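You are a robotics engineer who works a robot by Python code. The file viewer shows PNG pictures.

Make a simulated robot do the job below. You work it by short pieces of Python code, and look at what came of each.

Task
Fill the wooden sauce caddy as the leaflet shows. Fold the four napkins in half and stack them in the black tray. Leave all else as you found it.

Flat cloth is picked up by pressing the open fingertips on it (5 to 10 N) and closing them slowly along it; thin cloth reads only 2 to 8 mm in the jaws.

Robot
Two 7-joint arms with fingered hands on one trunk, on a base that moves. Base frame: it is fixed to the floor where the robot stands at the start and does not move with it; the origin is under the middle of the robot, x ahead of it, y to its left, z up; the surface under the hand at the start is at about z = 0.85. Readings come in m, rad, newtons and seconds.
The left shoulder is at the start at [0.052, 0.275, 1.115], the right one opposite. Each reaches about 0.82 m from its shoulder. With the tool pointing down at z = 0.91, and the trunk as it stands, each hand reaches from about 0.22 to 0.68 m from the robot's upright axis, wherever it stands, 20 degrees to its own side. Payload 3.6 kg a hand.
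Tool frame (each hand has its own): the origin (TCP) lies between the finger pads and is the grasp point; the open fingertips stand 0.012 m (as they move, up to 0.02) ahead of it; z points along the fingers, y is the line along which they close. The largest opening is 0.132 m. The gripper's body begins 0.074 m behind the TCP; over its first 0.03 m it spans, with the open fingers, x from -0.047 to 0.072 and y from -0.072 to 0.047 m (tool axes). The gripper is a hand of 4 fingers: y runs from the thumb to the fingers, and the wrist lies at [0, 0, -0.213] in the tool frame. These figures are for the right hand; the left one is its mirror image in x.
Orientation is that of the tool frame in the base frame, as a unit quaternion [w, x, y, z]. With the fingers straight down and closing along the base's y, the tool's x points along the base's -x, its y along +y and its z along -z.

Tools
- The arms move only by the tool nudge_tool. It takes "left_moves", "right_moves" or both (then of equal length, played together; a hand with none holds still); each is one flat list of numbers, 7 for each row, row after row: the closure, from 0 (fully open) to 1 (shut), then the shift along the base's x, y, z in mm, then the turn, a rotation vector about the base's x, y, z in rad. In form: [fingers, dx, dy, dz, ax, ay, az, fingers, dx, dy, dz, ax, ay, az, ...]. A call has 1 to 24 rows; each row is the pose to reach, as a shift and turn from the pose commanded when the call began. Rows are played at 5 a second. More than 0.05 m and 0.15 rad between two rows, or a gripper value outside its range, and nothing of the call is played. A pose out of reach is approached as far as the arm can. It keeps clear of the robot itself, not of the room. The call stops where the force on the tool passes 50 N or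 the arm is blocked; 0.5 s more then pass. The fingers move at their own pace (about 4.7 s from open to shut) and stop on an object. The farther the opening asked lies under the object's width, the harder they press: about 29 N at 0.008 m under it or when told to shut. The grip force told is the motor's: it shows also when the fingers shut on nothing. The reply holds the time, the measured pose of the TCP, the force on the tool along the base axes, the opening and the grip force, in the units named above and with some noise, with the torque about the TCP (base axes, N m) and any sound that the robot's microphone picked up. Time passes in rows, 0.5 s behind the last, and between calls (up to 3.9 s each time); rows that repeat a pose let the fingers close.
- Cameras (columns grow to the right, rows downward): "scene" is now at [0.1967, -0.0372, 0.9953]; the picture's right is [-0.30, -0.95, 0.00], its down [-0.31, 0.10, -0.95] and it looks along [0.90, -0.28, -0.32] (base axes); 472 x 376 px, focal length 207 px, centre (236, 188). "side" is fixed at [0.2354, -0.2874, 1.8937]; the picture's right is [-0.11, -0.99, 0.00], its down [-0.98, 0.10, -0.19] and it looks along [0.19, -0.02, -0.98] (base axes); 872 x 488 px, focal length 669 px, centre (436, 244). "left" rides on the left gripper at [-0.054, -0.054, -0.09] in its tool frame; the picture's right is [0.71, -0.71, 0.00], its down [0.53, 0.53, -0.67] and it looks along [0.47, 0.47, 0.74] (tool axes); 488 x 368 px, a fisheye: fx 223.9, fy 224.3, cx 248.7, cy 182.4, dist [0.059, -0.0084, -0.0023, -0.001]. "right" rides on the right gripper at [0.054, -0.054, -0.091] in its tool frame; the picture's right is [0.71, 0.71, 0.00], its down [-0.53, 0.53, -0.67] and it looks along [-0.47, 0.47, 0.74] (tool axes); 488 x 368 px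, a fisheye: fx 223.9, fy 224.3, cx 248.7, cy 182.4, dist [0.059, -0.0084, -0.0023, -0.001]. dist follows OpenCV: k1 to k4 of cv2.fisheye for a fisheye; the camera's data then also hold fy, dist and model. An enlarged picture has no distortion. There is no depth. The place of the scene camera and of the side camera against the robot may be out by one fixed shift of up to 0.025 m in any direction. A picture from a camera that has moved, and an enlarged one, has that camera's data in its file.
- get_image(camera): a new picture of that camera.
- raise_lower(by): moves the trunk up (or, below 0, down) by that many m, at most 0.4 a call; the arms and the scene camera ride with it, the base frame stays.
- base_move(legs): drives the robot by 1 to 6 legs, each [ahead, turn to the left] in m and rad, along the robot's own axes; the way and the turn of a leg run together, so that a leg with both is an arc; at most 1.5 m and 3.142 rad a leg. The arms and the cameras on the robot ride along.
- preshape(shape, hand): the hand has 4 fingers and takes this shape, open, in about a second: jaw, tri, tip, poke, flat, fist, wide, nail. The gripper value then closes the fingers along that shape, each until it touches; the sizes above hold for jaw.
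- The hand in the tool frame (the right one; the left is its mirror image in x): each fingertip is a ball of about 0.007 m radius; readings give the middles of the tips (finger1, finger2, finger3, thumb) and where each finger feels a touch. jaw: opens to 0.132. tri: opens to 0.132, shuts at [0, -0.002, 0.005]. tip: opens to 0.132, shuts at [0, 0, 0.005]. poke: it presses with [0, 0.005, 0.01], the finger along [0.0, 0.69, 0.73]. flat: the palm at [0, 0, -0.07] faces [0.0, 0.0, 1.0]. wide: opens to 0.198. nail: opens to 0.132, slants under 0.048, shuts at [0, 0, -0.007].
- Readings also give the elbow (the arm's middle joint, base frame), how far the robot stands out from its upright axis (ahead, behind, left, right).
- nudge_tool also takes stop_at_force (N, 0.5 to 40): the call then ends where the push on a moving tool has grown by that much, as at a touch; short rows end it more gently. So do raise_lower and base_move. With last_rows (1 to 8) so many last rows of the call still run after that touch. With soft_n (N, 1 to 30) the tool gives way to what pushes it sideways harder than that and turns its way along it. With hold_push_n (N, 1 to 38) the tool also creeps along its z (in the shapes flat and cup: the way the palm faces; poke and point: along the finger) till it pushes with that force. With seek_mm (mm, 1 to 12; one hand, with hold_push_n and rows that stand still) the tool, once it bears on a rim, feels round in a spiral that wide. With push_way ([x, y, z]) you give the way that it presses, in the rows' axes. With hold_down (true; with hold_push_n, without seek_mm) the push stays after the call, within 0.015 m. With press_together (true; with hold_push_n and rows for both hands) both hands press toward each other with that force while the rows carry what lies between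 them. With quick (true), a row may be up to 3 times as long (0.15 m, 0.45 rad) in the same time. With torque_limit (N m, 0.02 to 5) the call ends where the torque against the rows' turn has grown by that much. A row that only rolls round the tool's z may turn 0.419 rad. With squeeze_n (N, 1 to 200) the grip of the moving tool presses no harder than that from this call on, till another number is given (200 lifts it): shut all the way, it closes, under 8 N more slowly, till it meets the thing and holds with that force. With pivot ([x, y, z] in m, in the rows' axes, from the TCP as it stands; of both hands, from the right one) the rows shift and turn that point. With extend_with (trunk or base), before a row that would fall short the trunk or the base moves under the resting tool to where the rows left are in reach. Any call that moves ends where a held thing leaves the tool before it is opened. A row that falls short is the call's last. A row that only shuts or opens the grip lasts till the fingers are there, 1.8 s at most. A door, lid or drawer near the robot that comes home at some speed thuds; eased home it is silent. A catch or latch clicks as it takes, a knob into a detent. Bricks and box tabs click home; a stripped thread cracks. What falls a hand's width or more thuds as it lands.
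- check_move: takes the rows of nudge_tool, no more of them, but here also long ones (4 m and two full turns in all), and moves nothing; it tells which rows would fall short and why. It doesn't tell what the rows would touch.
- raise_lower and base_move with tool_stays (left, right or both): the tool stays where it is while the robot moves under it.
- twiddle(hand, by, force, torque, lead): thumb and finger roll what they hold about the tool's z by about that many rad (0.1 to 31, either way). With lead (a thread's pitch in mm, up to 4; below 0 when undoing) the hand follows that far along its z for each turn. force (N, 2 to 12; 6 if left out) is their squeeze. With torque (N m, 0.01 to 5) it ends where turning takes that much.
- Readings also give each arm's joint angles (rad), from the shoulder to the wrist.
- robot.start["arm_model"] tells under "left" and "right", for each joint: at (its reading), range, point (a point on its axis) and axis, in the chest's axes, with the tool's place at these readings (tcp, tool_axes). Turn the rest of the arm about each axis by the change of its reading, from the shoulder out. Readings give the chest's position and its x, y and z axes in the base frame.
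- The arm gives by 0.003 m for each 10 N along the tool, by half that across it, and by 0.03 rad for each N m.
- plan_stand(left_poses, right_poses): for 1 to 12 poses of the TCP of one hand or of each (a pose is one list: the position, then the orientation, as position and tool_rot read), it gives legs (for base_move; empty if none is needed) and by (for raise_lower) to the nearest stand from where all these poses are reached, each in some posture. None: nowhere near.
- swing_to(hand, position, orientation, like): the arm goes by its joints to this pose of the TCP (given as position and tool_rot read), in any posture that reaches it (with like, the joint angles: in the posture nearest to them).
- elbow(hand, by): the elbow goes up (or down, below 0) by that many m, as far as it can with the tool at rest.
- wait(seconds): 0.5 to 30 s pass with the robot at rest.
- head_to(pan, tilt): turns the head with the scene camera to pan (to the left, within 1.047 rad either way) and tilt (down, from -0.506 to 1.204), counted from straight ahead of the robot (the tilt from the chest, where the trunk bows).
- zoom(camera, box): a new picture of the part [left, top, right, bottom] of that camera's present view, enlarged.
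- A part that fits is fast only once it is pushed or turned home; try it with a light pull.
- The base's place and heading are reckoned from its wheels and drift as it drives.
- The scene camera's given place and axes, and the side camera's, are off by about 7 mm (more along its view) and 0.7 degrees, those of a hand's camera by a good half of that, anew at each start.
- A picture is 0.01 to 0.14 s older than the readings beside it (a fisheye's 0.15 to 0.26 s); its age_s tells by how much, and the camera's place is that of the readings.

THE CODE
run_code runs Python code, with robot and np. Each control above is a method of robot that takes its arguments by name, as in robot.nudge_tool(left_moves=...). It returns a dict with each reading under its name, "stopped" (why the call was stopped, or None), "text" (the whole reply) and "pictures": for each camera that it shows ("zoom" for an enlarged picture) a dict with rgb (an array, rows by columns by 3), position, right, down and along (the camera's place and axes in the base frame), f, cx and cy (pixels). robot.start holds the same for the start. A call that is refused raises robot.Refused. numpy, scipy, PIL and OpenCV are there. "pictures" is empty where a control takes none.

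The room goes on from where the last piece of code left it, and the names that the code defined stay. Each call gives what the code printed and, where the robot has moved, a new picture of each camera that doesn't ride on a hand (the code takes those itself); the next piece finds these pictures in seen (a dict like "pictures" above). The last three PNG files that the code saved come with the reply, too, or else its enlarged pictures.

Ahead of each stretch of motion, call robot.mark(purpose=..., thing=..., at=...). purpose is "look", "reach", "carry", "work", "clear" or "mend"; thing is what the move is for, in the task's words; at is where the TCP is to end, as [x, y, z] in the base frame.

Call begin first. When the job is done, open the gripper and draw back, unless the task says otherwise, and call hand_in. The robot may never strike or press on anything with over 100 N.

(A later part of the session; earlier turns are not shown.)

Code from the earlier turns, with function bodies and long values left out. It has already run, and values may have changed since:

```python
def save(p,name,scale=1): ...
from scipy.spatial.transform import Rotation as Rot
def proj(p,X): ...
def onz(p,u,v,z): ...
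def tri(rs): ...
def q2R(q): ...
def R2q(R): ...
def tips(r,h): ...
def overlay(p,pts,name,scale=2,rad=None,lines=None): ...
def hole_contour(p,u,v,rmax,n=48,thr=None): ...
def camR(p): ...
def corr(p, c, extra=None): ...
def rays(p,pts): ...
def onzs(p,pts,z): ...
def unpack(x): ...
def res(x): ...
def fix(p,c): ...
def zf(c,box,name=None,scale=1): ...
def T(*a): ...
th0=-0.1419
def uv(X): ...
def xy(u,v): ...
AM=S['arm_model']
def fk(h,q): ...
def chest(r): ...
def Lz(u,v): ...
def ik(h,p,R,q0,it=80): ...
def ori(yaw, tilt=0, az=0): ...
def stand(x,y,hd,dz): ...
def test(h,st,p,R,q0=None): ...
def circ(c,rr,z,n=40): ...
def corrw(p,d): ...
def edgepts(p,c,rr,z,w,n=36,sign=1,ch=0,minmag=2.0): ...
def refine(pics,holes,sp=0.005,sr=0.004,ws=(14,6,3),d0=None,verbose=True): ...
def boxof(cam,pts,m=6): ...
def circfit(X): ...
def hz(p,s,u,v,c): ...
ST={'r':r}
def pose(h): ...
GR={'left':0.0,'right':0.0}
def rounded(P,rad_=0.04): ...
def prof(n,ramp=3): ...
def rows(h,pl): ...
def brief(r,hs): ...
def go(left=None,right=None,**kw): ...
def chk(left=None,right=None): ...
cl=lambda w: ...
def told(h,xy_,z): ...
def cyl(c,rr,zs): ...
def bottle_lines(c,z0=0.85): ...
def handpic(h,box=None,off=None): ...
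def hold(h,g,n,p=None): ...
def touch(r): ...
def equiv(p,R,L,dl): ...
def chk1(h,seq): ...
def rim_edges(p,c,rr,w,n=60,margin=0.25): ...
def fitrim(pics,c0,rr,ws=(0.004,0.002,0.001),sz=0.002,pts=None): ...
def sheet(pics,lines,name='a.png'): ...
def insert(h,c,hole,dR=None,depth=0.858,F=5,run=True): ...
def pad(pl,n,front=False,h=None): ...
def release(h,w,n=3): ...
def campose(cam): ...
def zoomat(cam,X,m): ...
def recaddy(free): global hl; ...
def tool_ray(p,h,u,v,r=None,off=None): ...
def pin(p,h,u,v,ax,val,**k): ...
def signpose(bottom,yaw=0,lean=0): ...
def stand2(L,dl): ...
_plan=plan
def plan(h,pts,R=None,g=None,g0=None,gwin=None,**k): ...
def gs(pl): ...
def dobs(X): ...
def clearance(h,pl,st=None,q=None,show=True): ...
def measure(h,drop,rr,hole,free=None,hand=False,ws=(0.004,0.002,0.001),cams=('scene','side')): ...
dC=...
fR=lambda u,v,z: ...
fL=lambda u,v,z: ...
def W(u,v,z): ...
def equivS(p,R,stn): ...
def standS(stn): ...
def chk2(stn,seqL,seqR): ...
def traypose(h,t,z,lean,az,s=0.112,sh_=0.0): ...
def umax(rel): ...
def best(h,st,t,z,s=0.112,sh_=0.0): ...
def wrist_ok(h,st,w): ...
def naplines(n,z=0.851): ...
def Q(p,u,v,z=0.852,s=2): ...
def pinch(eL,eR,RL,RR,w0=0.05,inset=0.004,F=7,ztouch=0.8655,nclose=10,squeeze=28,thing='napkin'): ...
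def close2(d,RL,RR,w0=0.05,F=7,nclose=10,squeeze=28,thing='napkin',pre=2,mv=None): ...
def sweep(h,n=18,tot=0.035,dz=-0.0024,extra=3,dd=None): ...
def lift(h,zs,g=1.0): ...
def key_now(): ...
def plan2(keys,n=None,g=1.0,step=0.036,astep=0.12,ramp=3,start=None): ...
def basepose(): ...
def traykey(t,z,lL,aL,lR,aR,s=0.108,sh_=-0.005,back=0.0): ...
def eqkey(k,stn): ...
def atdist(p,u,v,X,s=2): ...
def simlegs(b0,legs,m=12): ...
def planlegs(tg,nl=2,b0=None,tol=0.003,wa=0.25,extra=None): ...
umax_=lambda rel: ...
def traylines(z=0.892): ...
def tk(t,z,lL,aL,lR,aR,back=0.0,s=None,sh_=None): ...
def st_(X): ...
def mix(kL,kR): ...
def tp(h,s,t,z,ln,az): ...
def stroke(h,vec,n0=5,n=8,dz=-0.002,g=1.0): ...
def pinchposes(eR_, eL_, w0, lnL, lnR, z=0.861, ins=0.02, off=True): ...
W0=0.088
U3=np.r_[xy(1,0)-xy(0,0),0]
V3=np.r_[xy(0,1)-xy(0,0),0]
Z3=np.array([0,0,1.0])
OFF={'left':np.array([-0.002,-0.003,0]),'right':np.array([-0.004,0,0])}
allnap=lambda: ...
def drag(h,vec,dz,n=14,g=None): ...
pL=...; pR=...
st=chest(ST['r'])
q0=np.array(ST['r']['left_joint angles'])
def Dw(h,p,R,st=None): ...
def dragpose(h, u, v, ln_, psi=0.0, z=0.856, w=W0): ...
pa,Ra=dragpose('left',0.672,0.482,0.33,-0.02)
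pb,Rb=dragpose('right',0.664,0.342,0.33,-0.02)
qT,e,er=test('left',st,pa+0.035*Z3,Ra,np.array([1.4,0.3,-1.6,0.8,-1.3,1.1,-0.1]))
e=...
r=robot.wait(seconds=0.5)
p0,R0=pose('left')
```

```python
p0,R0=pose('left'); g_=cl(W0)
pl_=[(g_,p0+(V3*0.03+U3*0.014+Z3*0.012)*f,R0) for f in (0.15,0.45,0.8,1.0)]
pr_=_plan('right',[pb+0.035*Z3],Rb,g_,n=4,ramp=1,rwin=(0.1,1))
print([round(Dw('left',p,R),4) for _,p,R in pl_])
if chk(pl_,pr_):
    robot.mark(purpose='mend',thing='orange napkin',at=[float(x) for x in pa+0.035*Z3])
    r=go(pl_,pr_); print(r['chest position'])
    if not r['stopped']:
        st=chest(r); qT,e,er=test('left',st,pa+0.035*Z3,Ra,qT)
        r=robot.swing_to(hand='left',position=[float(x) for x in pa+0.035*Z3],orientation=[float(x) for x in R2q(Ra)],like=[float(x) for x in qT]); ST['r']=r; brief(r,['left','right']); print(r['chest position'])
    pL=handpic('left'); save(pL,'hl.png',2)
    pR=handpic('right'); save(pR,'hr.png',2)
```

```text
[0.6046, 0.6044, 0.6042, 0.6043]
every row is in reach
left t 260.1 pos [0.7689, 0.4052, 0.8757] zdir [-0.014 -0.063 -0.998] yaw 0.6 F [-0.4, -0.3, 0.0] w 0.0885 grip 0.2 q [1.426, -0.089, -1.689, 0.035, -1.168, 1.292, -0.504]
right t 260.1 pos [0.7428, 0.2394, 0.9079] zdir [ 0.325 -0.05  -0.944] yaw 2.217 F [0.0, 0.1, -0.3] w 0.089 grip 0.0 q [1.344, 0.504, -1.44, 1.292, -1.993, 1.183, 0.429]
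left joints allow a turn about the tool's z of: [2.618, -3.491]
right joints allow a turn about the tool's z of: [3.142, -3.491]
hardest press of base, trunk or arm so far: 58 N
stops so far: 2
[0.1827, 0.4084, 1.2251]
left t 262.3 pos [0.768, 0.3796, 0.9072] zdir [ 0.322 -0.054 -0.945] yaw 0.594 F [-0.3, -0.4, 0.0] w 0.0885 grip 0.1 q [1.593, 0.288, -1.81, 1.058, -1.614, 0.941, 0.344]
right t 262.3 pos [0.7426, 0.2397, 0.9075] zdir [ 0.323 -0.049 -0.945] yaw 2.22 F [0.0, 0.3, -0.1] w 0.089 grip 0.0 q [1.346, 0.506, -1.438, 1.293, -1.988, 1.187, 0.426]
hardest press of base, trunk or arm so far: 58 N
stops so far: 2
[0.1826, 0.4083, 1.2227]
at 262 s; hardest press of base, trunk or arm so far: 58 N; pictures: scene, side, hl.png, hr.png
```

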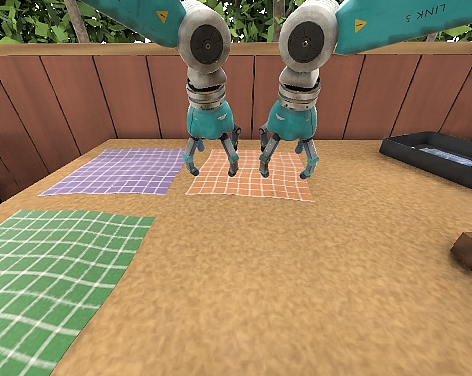

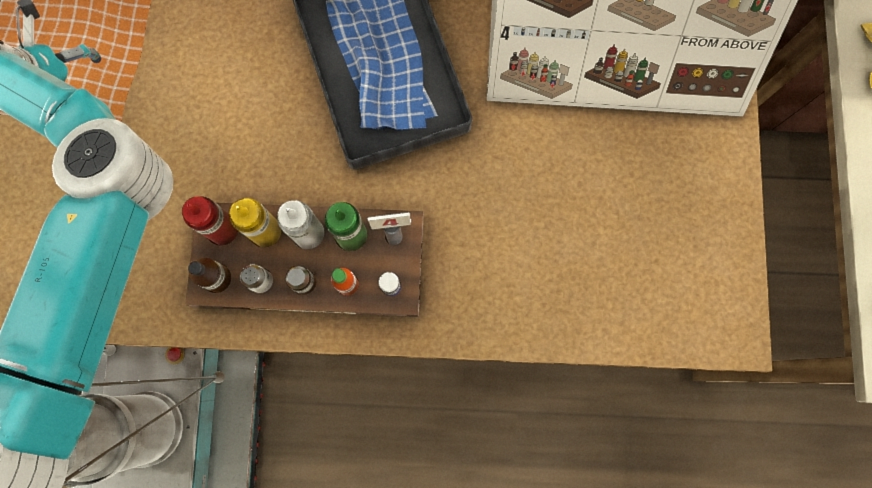

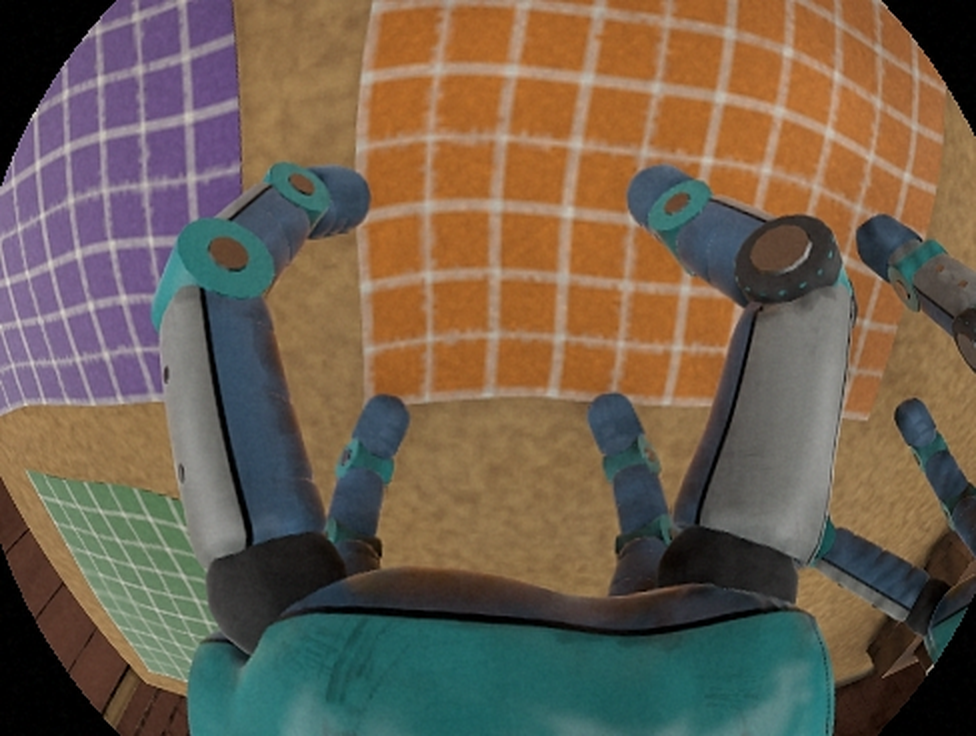

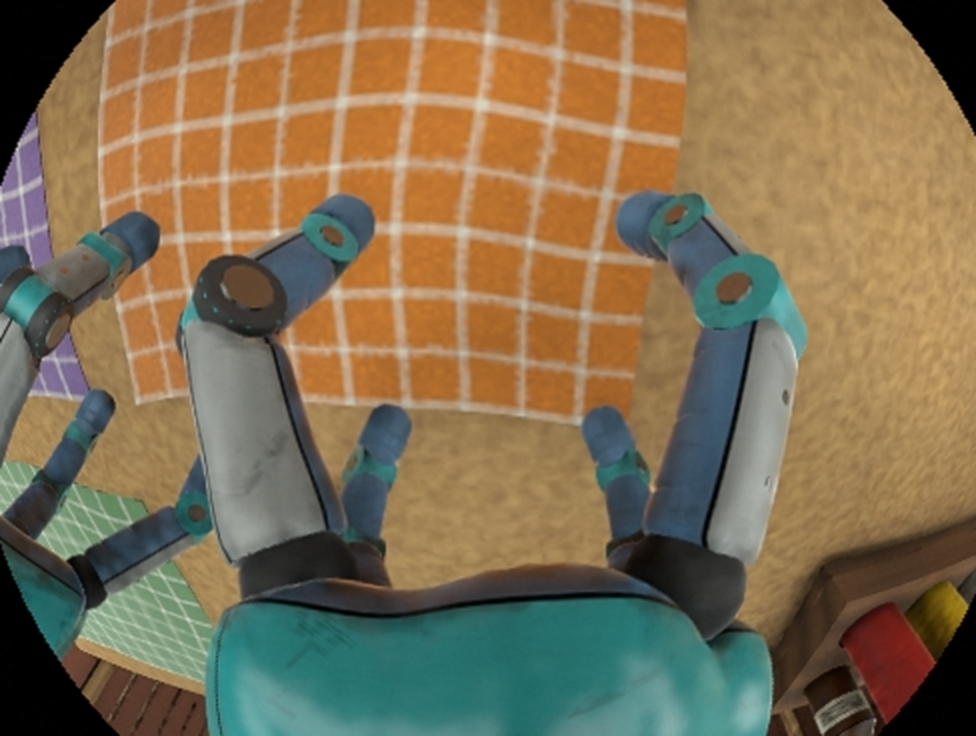

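```python
def safe(pl_,pr_,Dmax=0.588):
    ok=True
    for h,pl in(('left',pl_),('right',pr_)):
        if pl is None: continue
        Dm=max(Dw(h,p,R) for _,p,R in pl); st=chest(ST['r']); q=np.array(ST['r'][h+'_joint angles']); q2=9
        for _,p,R in pl:
            q,e,er=test(h,st,p,R,q); q2=min(q2,q[1])
        print(h,'Dmax',round(Dm,3),'q2min',round(q2,2),'clear',clearance(h,pl,show=False)[1].round(3),'g',gs(pl)[0],gs(pl)[-1]); ok&=Dm<Dmax
    return chk(pl_,pr_) and ok
pa,Ra=dragpose('left',0.688,0.480,0.33,-0.02,z=0.858); pb,Rb=dragpose('right',0.679,0.345,0.33,-0.02)
pl_,pr_=plan2([(pa+0.012*Z3-0.002*U3,Ra,pb+0.012*Z3-0.002*U3,Rb),(pa+0.002*Z3,Ra,pb+0.002*Z3,Rb)],n=4,ramp=1,g=cl(W0))
if safe(pl_,pr_):
    robot.mark(purpose='reach',thing='orange napkin',at=[float(x) for x in pl_[-1][1]])
    r=go(pl_,pr_)
    pl_=stroke('left',-U3*0.145,n0=4,n=14,dz=-0.003,g=cl(W0)); pr_=stroke('right',-U3*0.145,n0=4,n=14,dz=-0.003,g=cl(W0))
    if safe(pl_,pr_):
        robot.mark(purpose='work',thing='orange napkin',at=[float(x) for x in pl_[-1][1]])
        r=go(pl_,pr_,hold_push_n=6); print(r['left_wrist_torque'],r['right_wrist_torque'],r['chest position'])
    ps=corrw(zf('scene',[80,110,400,310]),dC); save(ps,'sc.png',2)
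    pL=handpic('left'); save(pL,'hl.png',2)
    pR=handpic('right'); save(pR,'hr.png',2)
```

```text
left Dmax 0.573 q2min 0.19 clear [0.378 0.394 0.457 0.383] g 0.33 0.33
right Dmax 0.54 q2min 0.42 clear [0.254 0.269 0.344 0.089] g 0.33 0.33
every row is in reach
left t 263.5 pos [0.7829, 0.3756, 0.877] zdir [ 0.322 -0.054 -0.945] yaw 0.594 F [-0.4, -0.2, 0.4] w 0.0885 grip 0.1 q [1.517, 0.197, -1.803, 0.862, -1.597, 0.918, 0.232]
right t 263.5 pos [0.7568, 0.2403, 0.874] zdir [ 0.322 -0.055 -0.945] yaw 2.229 F [-0.1, 0.3, 0.1] w 0.089 grip 0.1 q [1.309, 0.424, -1.456, 1.136, -1.998, 1.124, 0.351]
left joints allow a turn about the tool's z of: [3.142, -2.793]
right joints allow a turn about the tool's z of: [3.142, -3.316]
hardest press of base, trunk or arm so far: 58 N
stops so far: 2
left Dmax 0.573 q2min 0.19 clear [0.344 0.354 0.394 0.349] g 0.33 0.33
right Dmax 0.541 q2min 0.42 clear [0.209 0.216 0.266 0.069] g 0.33 0.33
every row is in reach
left t 267.6 pos [0.6505, 0.394, 0.8725] zdir [ 0.321 -0.052 -0.946] yaw 0.596 F [11.6, -2.7, 21.2] w 0.088 grip 0.0 q [1.621, 0.375, -1.909, 1.602, -1.932, 0.937, 0.918]
right t 267.6 pos [0.6248, 0.2602, 0.8724] zdir [ 0.332 -0.052 -0.942] yaw 2.23 F [13.1, -0.7, 20.5] w 0.0886 grip 0.0 q [1.244, 0.593, -1.51, 1.78, -2.222, 1.299, 0.829]
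left_touch: [-, [0.0044, 0.0523, 0.0119], [0.0536, 0.0041, 0.0138], -]
right_touch: [-, [-0.0047, 0.0511, 0.0128], [-0.055, 0.0041, 0.0131], -]
left joints allow a turn about the tool's z of: [4.014, -2.793]
right joints allow a turn about the tool's z of: [2.793, -4.363]
hardest press of base, trunk or arm so far: 58 N
stops so far: 2
[0.28, 0.35, -0.06] [-0.05, 0.34, 0.04] [0.1827, 0.4084, 1.2228]
at 268 s; hardest press of base, trunk or arm so far: 58 N; pictures: scene, side, sc.png, hl.png, hr.png
```

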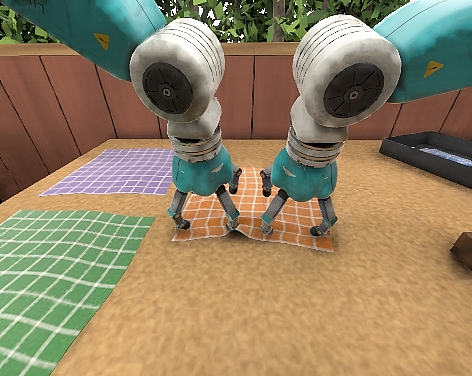

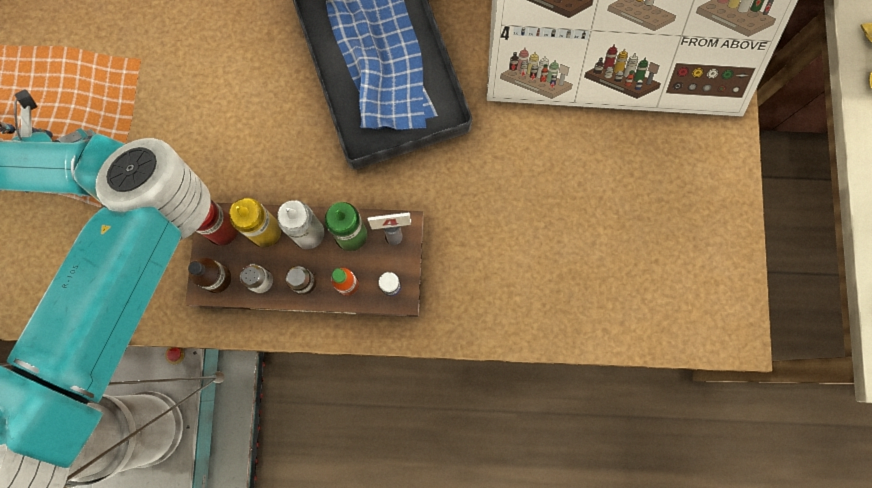

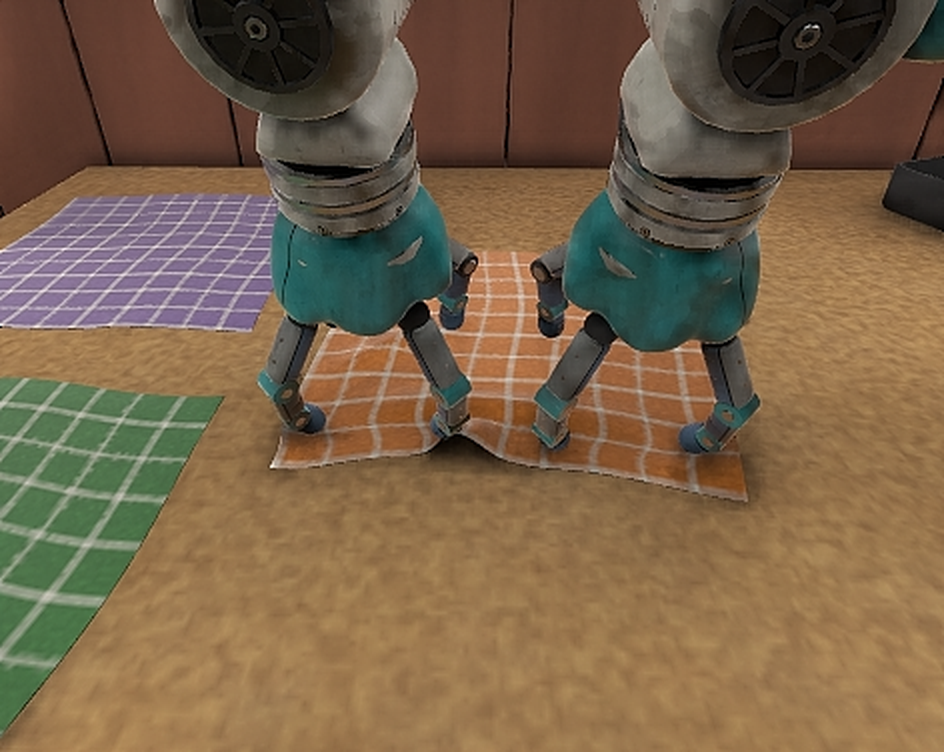

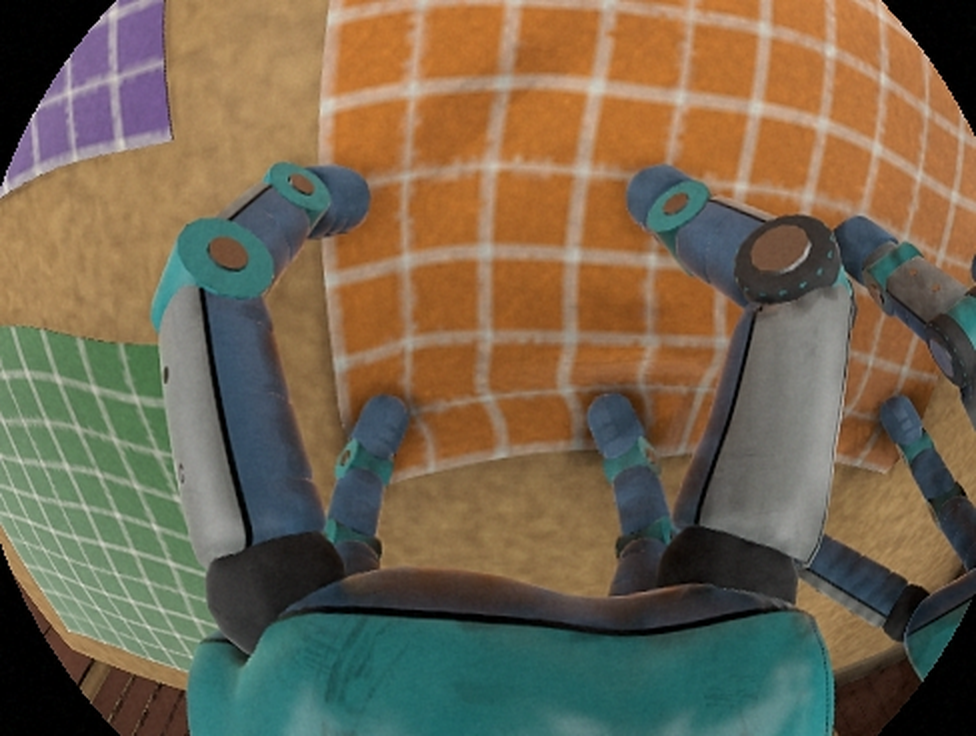

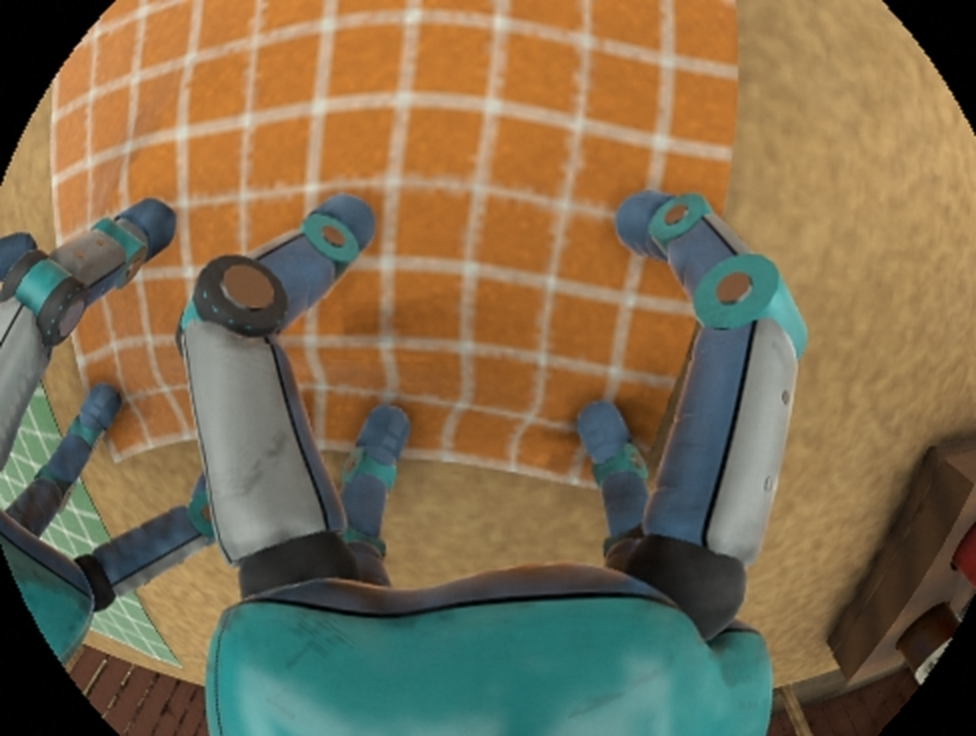

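```python
print('L',[Q(pL,*p).round(4) for p in((326,284),(320,108),(327,20))],'far hem from side')
print('R',[Q(pR,*p).round(4) for p in((672,385),(695,312),(730,155),(738,72))])
eL_=Q(pL,320,108); eR_=Q(pR,730,155)
(a0,Ra,a1),(b0,Rb,b1)=pinchposes(eR_,eL_,W0,0.07,0.07,ins=0.021)
k0=key_now()
k1=(k0[0]+0.018*Z3+0.004*U3,k0[1],k0[2]+0.018*Z3+0.004*U3,k0[3]); k2=(a0+0.025*Z3,Ra,b0+0.025*Z3,Rb)
pl_,pr_=plan2([k1,k2],n=7,ramp=2,g=cl(W0))
if safe(pl_,pr_):
    robot.mark(purpose='reach',thing='orange napkin',at=[float(x) for x in a0])
    r=go(pl_,pr_); print(r['left_wrist_torque'],r['right_wrist_torque'],r['chest position'])
    ps=corrw(zf('scene',[120,110,380,290]),dC); save(ps,'sc.png',2)
    pL=handpic('left',[90,0,400,260]); save(pL,'hl.png',2)
    pR=handpic('right',[90,0,400,260]); save(pR,'hr.png',2)
```

```text
L [array([0.5988, 0.5295]), array([0.6497, 0.5266]), array([0.6753, 0.5238])] far hem from side
R [array([0.5599, 0.2881]), array([0.5855, 0.2834]), array([0.6352, 0.276 ]), array([0.6612, 0.2737])]
left Dmax 0.562 q2min 0.26 clear [0.346 0.355 0.398 0.351] g 0.33 0.33
right Dmax 0.519 q2min 0.54 clear [0.213 0.22  0.271 0.073] g 0.33 0.33
every row is in reach
left t 269.5 pos [0.7011, 0.3779, 0.8776] zdir [-0.02  -0.066 -0.998] yaw 0.588 F [-0.1, -0.3, 0.0] w 0.0898 grip 0.2 q [1.496, 0.267, -1.698, 0.986, -1.353, 1.115, 0.086]
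right t 269.5 pos [0.6747, 0.2388, 0.8769] zdir [-0.004  0.068 -0.998] yaw 2.157 F [-0.2, -0.1, -0.1] w 0.0898 grip 0.1 q [1.257, 0.534, -1.367, 1.283, -1.7, 1.295, 0.29]
left joints allow a turn about the tool's z of: [2.967, -2.967]
right joints allow a turn about the tool's z of: [2.793, -3.316]
hardest press of base, trunk or arm so far: 58 N
stops so far: 2
[0.05, -0.02, -0.01] [0.01, -0.03, 0.0] [0.1827, 0.4079, 1.2227]
at 269 s; hardest press of base, trunk or arm so far: 58 N; pictures: scene, side, sc.png, hl.png, hr.png
```

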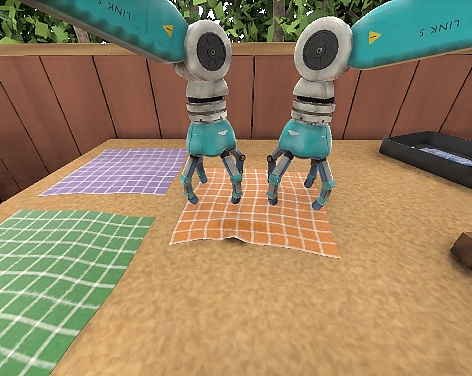

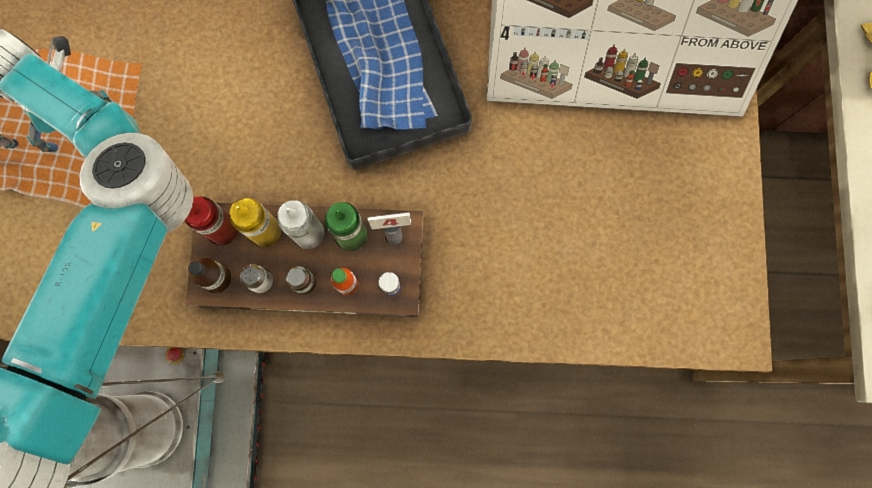

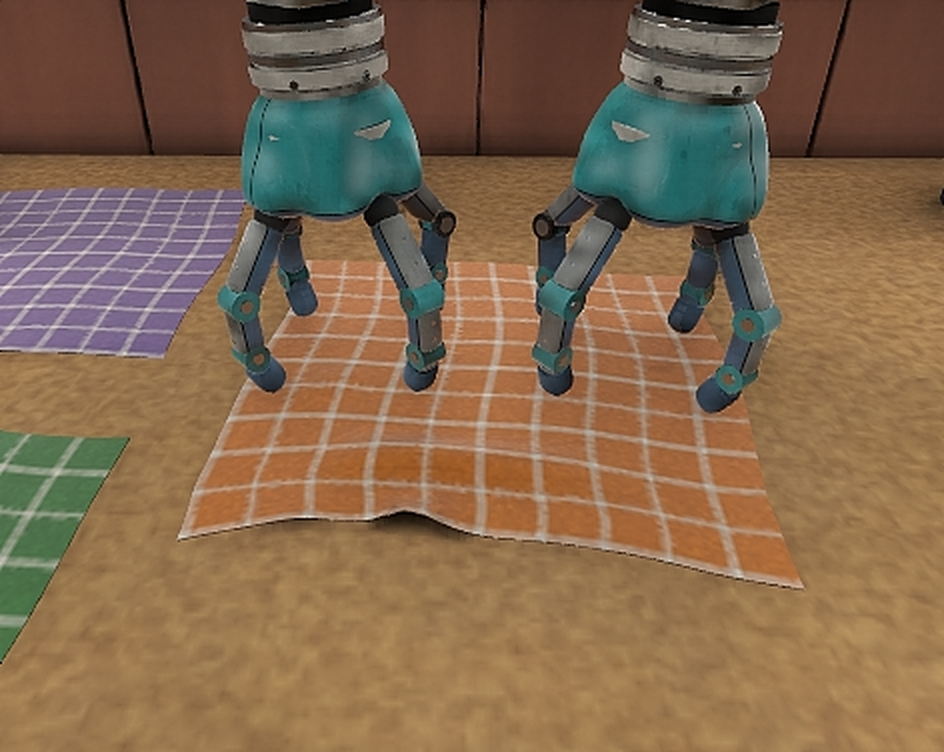

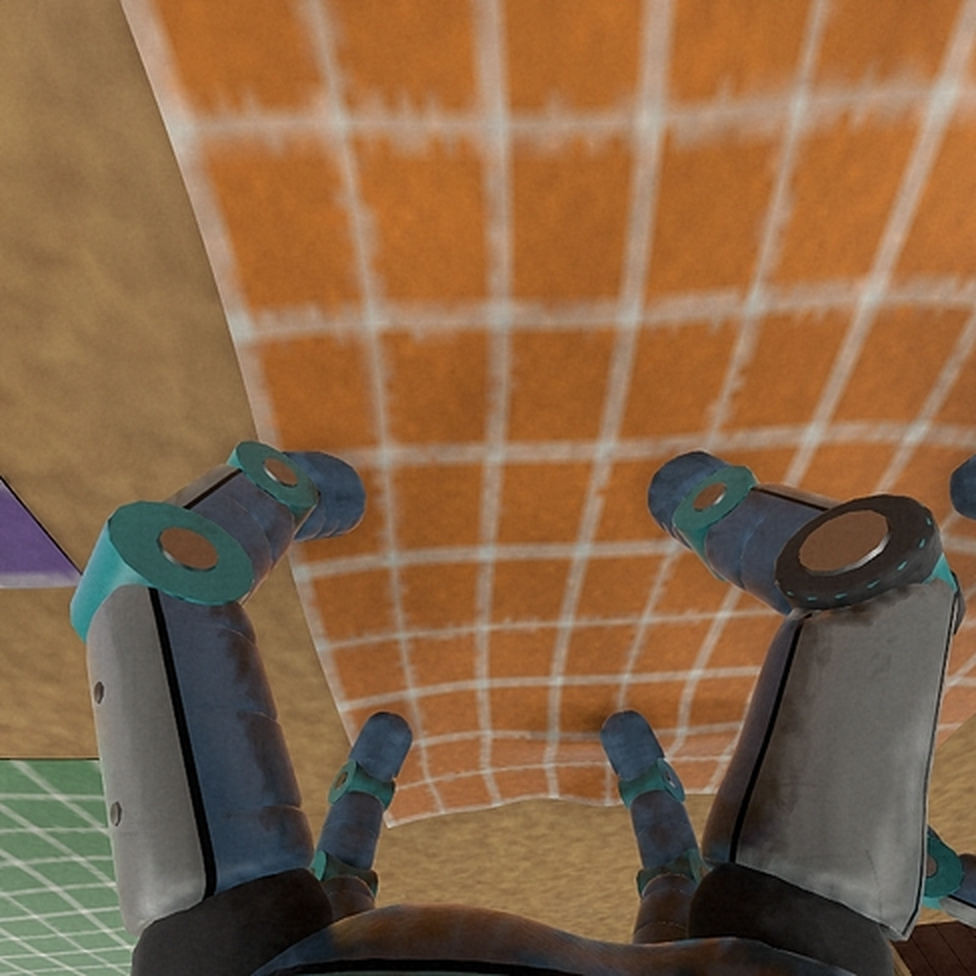

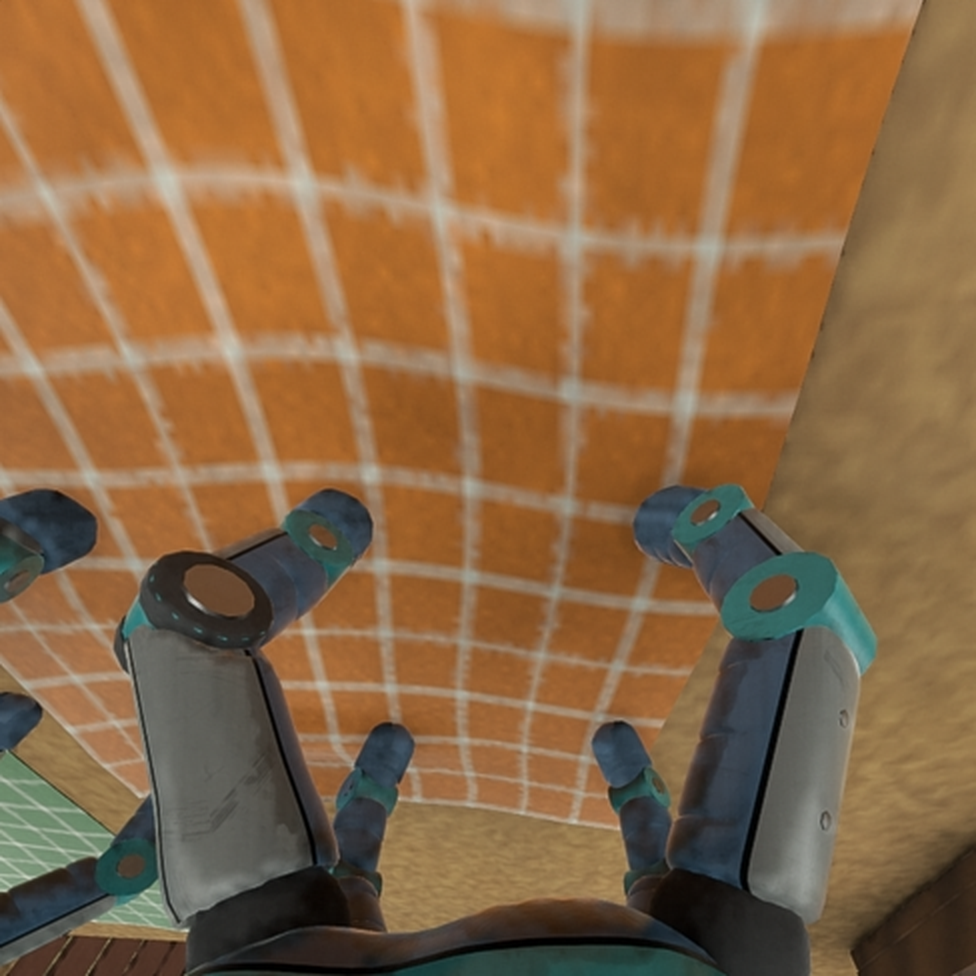

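```python
CL=np.array([Q(pL,*p,z=0.851) for p in((437,815),(425,778),(418,738),(412,690),(403,633),(393,558),(385,457),(372,321),(341,125))])
CR=np.array([Q(pR,*p,z=0.851) for p in((573,820),(580,793),(587,760),(600,718),(622,668),(643,603),(668,520),(685,403),(708,248),(752,22))])
print(CL.round(4).T); print(CR.round(4).T)
print('edges L',[Q(pL,*p,z=0.851).round(4) for p in((337,705),(295,575),(235,335))],'R',[Q(pR,*p,z=0.851).round(4) for p in((661,723),(690,670),(772,480),(794,408))])
def tipsW(h):
    p,R=pose(h); return np.array([p+OFF[h]+R.apply(t) for t in ST['r'][h+'_fingertips']])
for h,p in(('left',pL),('right',pR)):
    Tt=tipsW(h); print(h,[ (uv(t).round(4),round(t[2],4)) for t in Tt]); print((proj(p,Tt)*2).round(0))
```

```text
[[0.53   0.5577 0.5822 0.6063 0.6296 0.6539 0.6786 0.7029 0.7272]
 [0.5042 0.5048 0.5031 0.5007 0.499  0.4967 0.4931 0.49   0.4888]]
[[0.5149 0.5374 0.5608 0.5857 0.6098 0.6347 0.6592 0.6849 0.709  0.7324]
 [0.3097 0.3075 0.3059 0.3027 0.2976 0.2944 0.2917 0.2926 0.2934 0.2928]]
edges L [array([0.6025, 0.5267]), array([0.6514, 0.5232]), array([0.7024, 0.5163])] R [array([0.5833, 0.281 ]), array([0.6089, 0.2761]), array([0.6681, 0.2698]), array([0.6829, 0.2701])]
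left [(array([0.6767, 0.5032]), np.float64(0.8701)), (array([0.6053, 0.5079]), np.float64(0.8696)), (array([0.601 , 0.4358]), np.float64(0.8757)), (array([0.673 , 0.4319]), np.float64(0.875))]
[[325. 502.]
 [385. 737.]
 [624. 740.]
 [685. 500.]]
right [(array([0.6636, 0.2938]), np.float64(0.8677)), (array([0.5927, 0.2974]), np.float64(0.8701)), (array([0.5959, 0.3696]), np.float64(0.8745)), (array([0.6678, 0.3657]), np.float64(0.8728))]
[[676. 534.]
 [623. 748.]
 [397. 750.]
 [343. 536.]]
at 269 s; hardest press of base, trunk or arm so far: 58 N; pictures: none, as the robot has not moved
```

```python
eL_=np.array([0.653,0.5232]); eR_=np.array([0.6305,0.2735])
(a0,Ra,a1),(b0,Rb,b1)=pinchposes(eR_,eL_,W0,0.07,0.07,ins=0.021)
TQ0={h:np.array(ST['r'][h+'_wrist_torque']) for h in('left','right')}; F0={h:np.array(ST['r'][h+'_force']) for h in('left','right')}
pl_,pr_=plan2([(a0+0.006*Z3,Ra,b0+0.005*Z3,Rb),(a0+0.001*Z3,Ra,b0-0.000*Z3,Rb)],n=3,ramp=1,g=cl(W0))
def bal(h):
    r=ST['r']; F=np.array(r[h+'_force'])-F0[h]; tq=np.array(r[h+'_wrist_torque'])-TQ0[h]
    # centre of pressure relative to TCP, contact 0.012 below
    x=(-0.012*F[0]-tq[1])/F[2]; y=(tq[0]-0.012*F[1])/F[2]
    dd=(a0-b0)*[1,1,0]; dd/=np.linalg.norm(dd); nn=np.array([dd[1],-dd[0],0]); cp_=np.array([x,y,0])
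    print(h,'Fz',round(F[2],1),'cop across(far+)',round(cp_@nn,4),'along(+left)',round(cp_@dd,4)); return cp_@nn,F[2],dd
if safe(pl_,pr_):
    robot.mark(purpose='reach',thing='orange napkin',at=[float(x) for x in a0])
    r=go(pl_,pr_)
    r=go(hold('left',cl(W0),6),hold('right',cl(W0),6),hold_push_n=9)
    bal('left'); bal('right'); print(r['left_mean force'],r['right_mean force'])
    pL=handpic('left',[120,30,370,250]); save(pL,'hl.png',2)
    pR=handpic('right',[120,30,370,250]); save(pR,'hr.png',2)
```

```text
left Dmax 0.571 q2min 0.21 clear [0.373 0.365 0.432 0.383] g 0.33 0.33
right Dmax 0.523 q2min 0.52 clear [0.224 0.228 0.304 0.069] g 0.33 0.33
every row is in reach
left t 270.5 pos [0.7089, 0.3747, 0.8645] zdir [-0.016 -0.067 -0.998] yaw 0.555 F [-0.2, -0.2, 0.2] w 0.0896 grip 0.0 q [1.468, 0.218, -1.696, 0.888, -1.354, 1.114, 0.002]
right t 270.5 pos [0.6797, 0.2364, 0.8634] zdir [ 0.017  0.066 -0.998] yaw 2.118 F [0.0, 0.0, 0.0] w 0.0898 grip 0.1 q [1.239, 0.52, -1.377, 1.257, -1.73, 1.26, 0.318]
left joints allow a turn about the tool's z of: [2.967, -3.142]
right joints allow a turn about the tool's z of: [3.142, -3.316]
hardest press of base, trunk or arm so far: 58 N
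stops so far: 2
left t 272.2 pos [0.7091, 0.3741, 0.8637] zdir [-0.015 -0.056 -0.998] yaw 0.554 F [0.2, 0.1, 10.9] w 0.0893 grip 0.0 q [1.466, 0.199, -1.696, 0.855, -1.353, 1.126, -0.01]
right t 272.2 pos [0.6798, 0.237, 0.8618] zdir [ 0.014  0.058 -0.998] yaw 2.119 F [0.7, -0.5, 9.0] w 0.089 grip 0.1 q [1.239, 0.51, -1.381, 1.237, -1.73, 1.264, 0.311]
left joints allow a turn about the tool's z of: [2.967, -3.142]
right joints allow a turn about the tool's z of: [2.793, -3.316]
hardest press of base, trunk or arm so far: 58 N
stops so far: 2
left Fz 10.9 cop across(far+) -0.0233 along(+left) 0.0367
right Fz 9.1 cop across(far+) -0.0296 along(+left) -0.0351
[0.25, 0.21, 8.03] [0.23, -0.5, 7.67]
at 272 s; hardest press of base, trunk or arm so far: 58 N; pictures: scene, side, hl.png, hr.png
```

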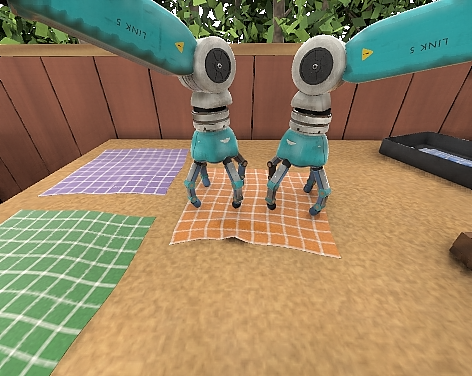

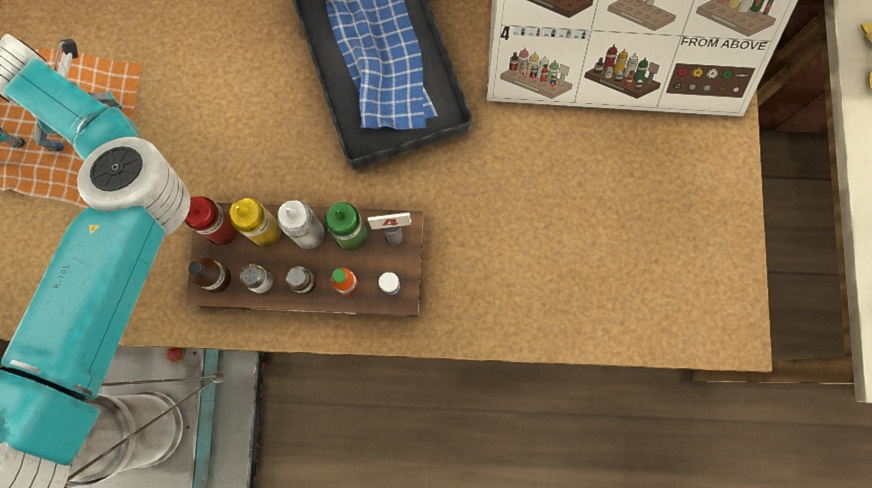

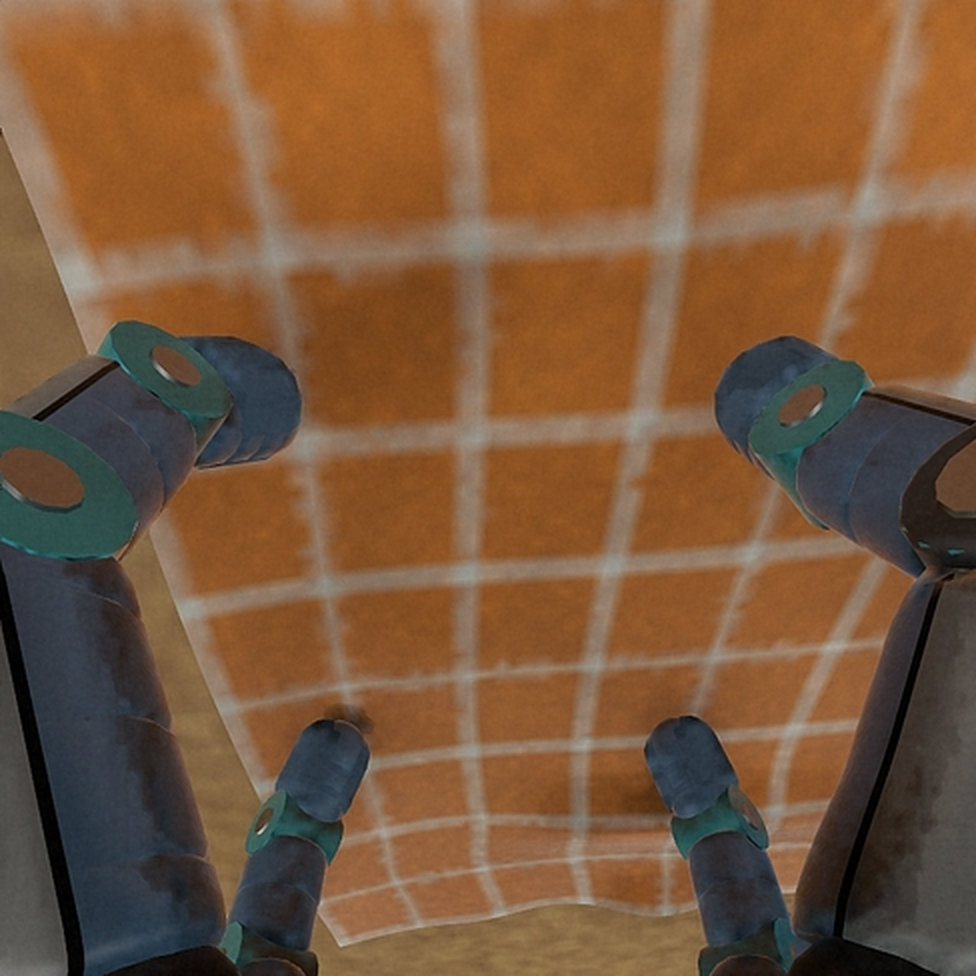

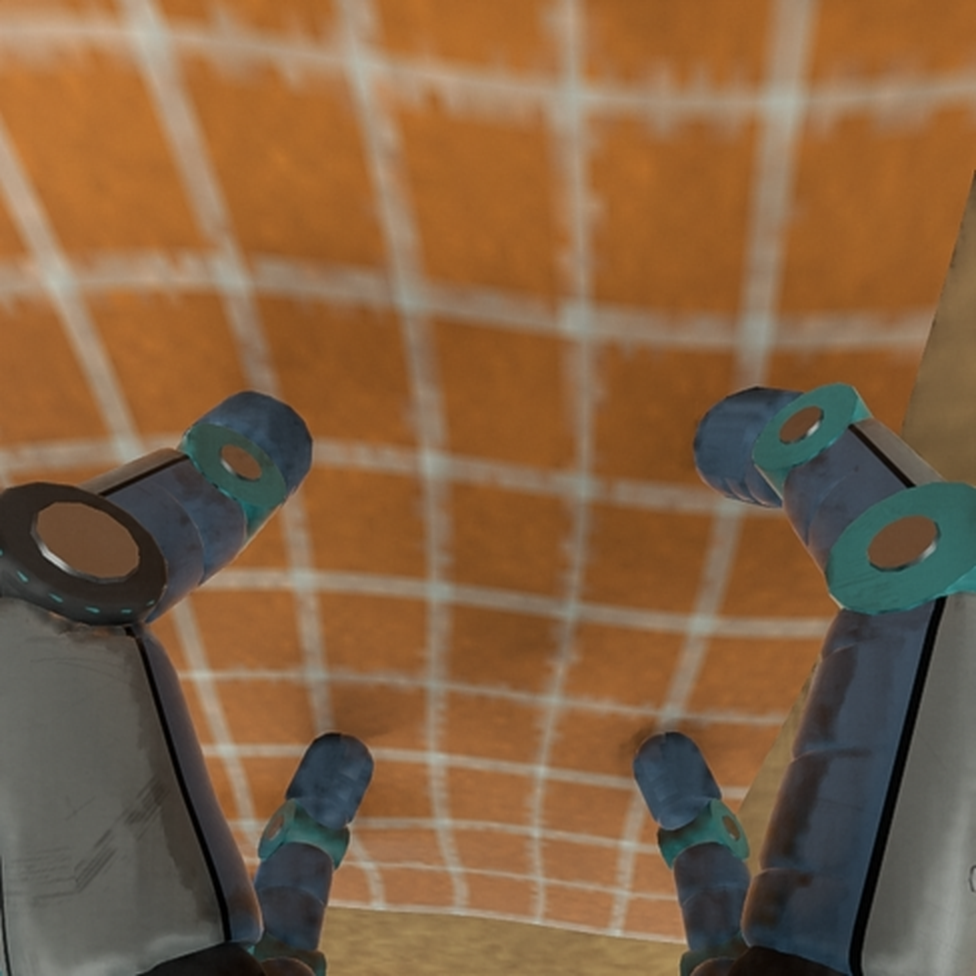

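```python
def level(h,k=17.0,n=3):
    c,Fz,dd=bal(h); p0,R0=pose(h); return [(GR[h],p0,Rot.from_rotvec(dd*(-c*Fz/k))*R0)]*n
pl_,pr_=level('left'),level('right')
robot.mark(purpose='work',thing='orange napkin',at=[float(x) for x in pl_[-1][1]])
r=go(pl_,pr_,hold_push_n=9); bal('left'); bal('right')
```

```text
left Fz 10.9 cop across(far+) -0.0233 along(+left) 0.0367
right Fz 9.1 cop across(far+) -0.0296 along(+left) -0.0351
left t 273.3 pos [0.709, 0.374, 0.8634] zdir [-0.019 -0.057 -0.998] yaw 0.552 F [-0.6, 0.7, 8.1] w 0.0886 grip 0.0 q [1.464, 0.195, -1.695, 0.846, -1.347, 1.133, -0.021]
right t 273.3 pos [0.68, 0.237, 0.862] zdir [ 0.004  0.057 -0.998] yaw 2.119 F [-0.1, -0.8, 8.6] w 0.0893 grip 0.0 q [1.241, 0.504, -1.377, 1.223, -1.719, 1.272, 0.3]
left joints allow a turn about the tool's z of: [2.967, -3.142]
right joints allow a turn about the tool's z of: [2.793, -3.142]
hardest press of base, trunk or arm so far: 58 N
stops so far: 2
left Fz 8.1 cop across(far+) 0.0116 along(+left) 0.0376
right Fz 8.7 cop across(far+) -0.0013 along(+left) -0.0381
at 273 s; hardest press of base, trunk or arm so far: 58 N; pictures: scene, side
```

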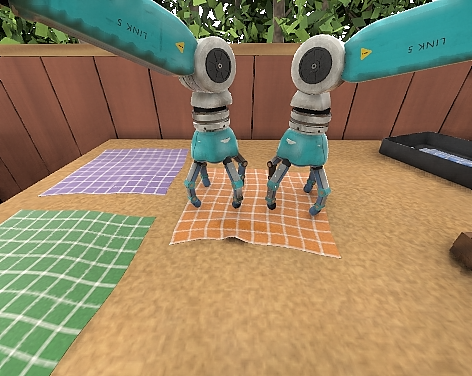

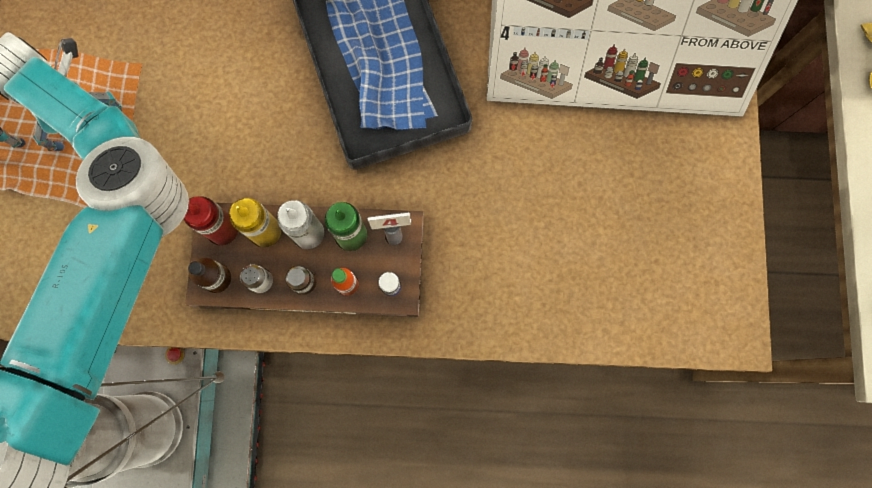

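```python
def sweep2(h,n=16,tot=0.024,dz=-0.0018,extra=3,k=22.0):
    c,Fz,dd=bal(h); p0,R0=pose(h); R1=Rot.from_rotvec(dd*(-c*Fz/k))*R0; o=dd*(1 if h=='left' else -1)
    return [(1.0,p0+(o*tot+Z3*dz)*min(1,(i+1)/n),R1) for i in range(n+extra)]
pl_,pr_=sweep2('left'),sweep2('right')
if safe(pl_,pr_):
    robot.mark(purpose='work',thing='orange napkin',at=[float(x) for x in pl_[-1][1]])
    r=go(pl_,pr_,hold_push_n=9,squeeze_n=25)
    print(r['left_fingertips'],r['right_fingertips'])
    pL=handpic('left'); save(pL,'hl.png',2)
    pR=handpic('right'); save(pR,'hr.png',2)
    ps=corrw(zf('scene',[140,130,360,280]),dC); save(ps,'sc.png',2)
```

```text
left Fz 8.1 cop across(far+) 0.0116 along(+left) 0.0376
right Fz 8.7 cop across(far+) -0.0013 along(+left) -0.0381
left Dmax 0.573 q2min 0.2 clear [0.374 0.367 0.432 0.382] g 1.0 1.0
right Dmax 0.528 q2min 0.5 clear [0.207 0.208 0.287 0.063] g 1.0 1.0
every row is in reach
left t 277.6 pos [0.7146, 0.3938, 0.8633] zdir [-0.021 -0.072 -0.997] yaw 0.553 F [1.3, -4.7, 8.5] w 0.0069 grip 0.0 q [1.454, 0.269, -1.695, 0.918, -1.353, 1.108, -0.026]
right t 277.6 pos [0.676, 0.2157, 0.8621] zdir [ 0.011  0.076 -0.997] yaw 2.117 F [2.1, 2.8, 9.2] w 0.0 grip 0.0 q [1.218, 0.576, -1.37, 1.285, -1.716, 1.251, 0.284]
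left joints allow a turn about the tool's z of: [2.967, -3.142]
right joints allow a turn about the tool's z of: [2.793, -3.142]
hardest press of base, trunk or arm so far: 58 N
stops so far: 2
[[-0.0179, 0.0001, 0.0056], [0.0, 0.0438, 0.0049], [0.0075, 0.0006, 0.0071], [0.0, -0.0048, 0.0087]] [[0.0161, 0.0005, 0.0063], [-0.0006, 0.0114, 0.0056], [-0.0081, -0.0002, 0.0092], [-0.0002, -0.0036, 0.0077]]
at 279 s; hardest press of base, trunk or arm so far: 58 N; pictures: scene, side, hl.png, hr.png, sc.png
```

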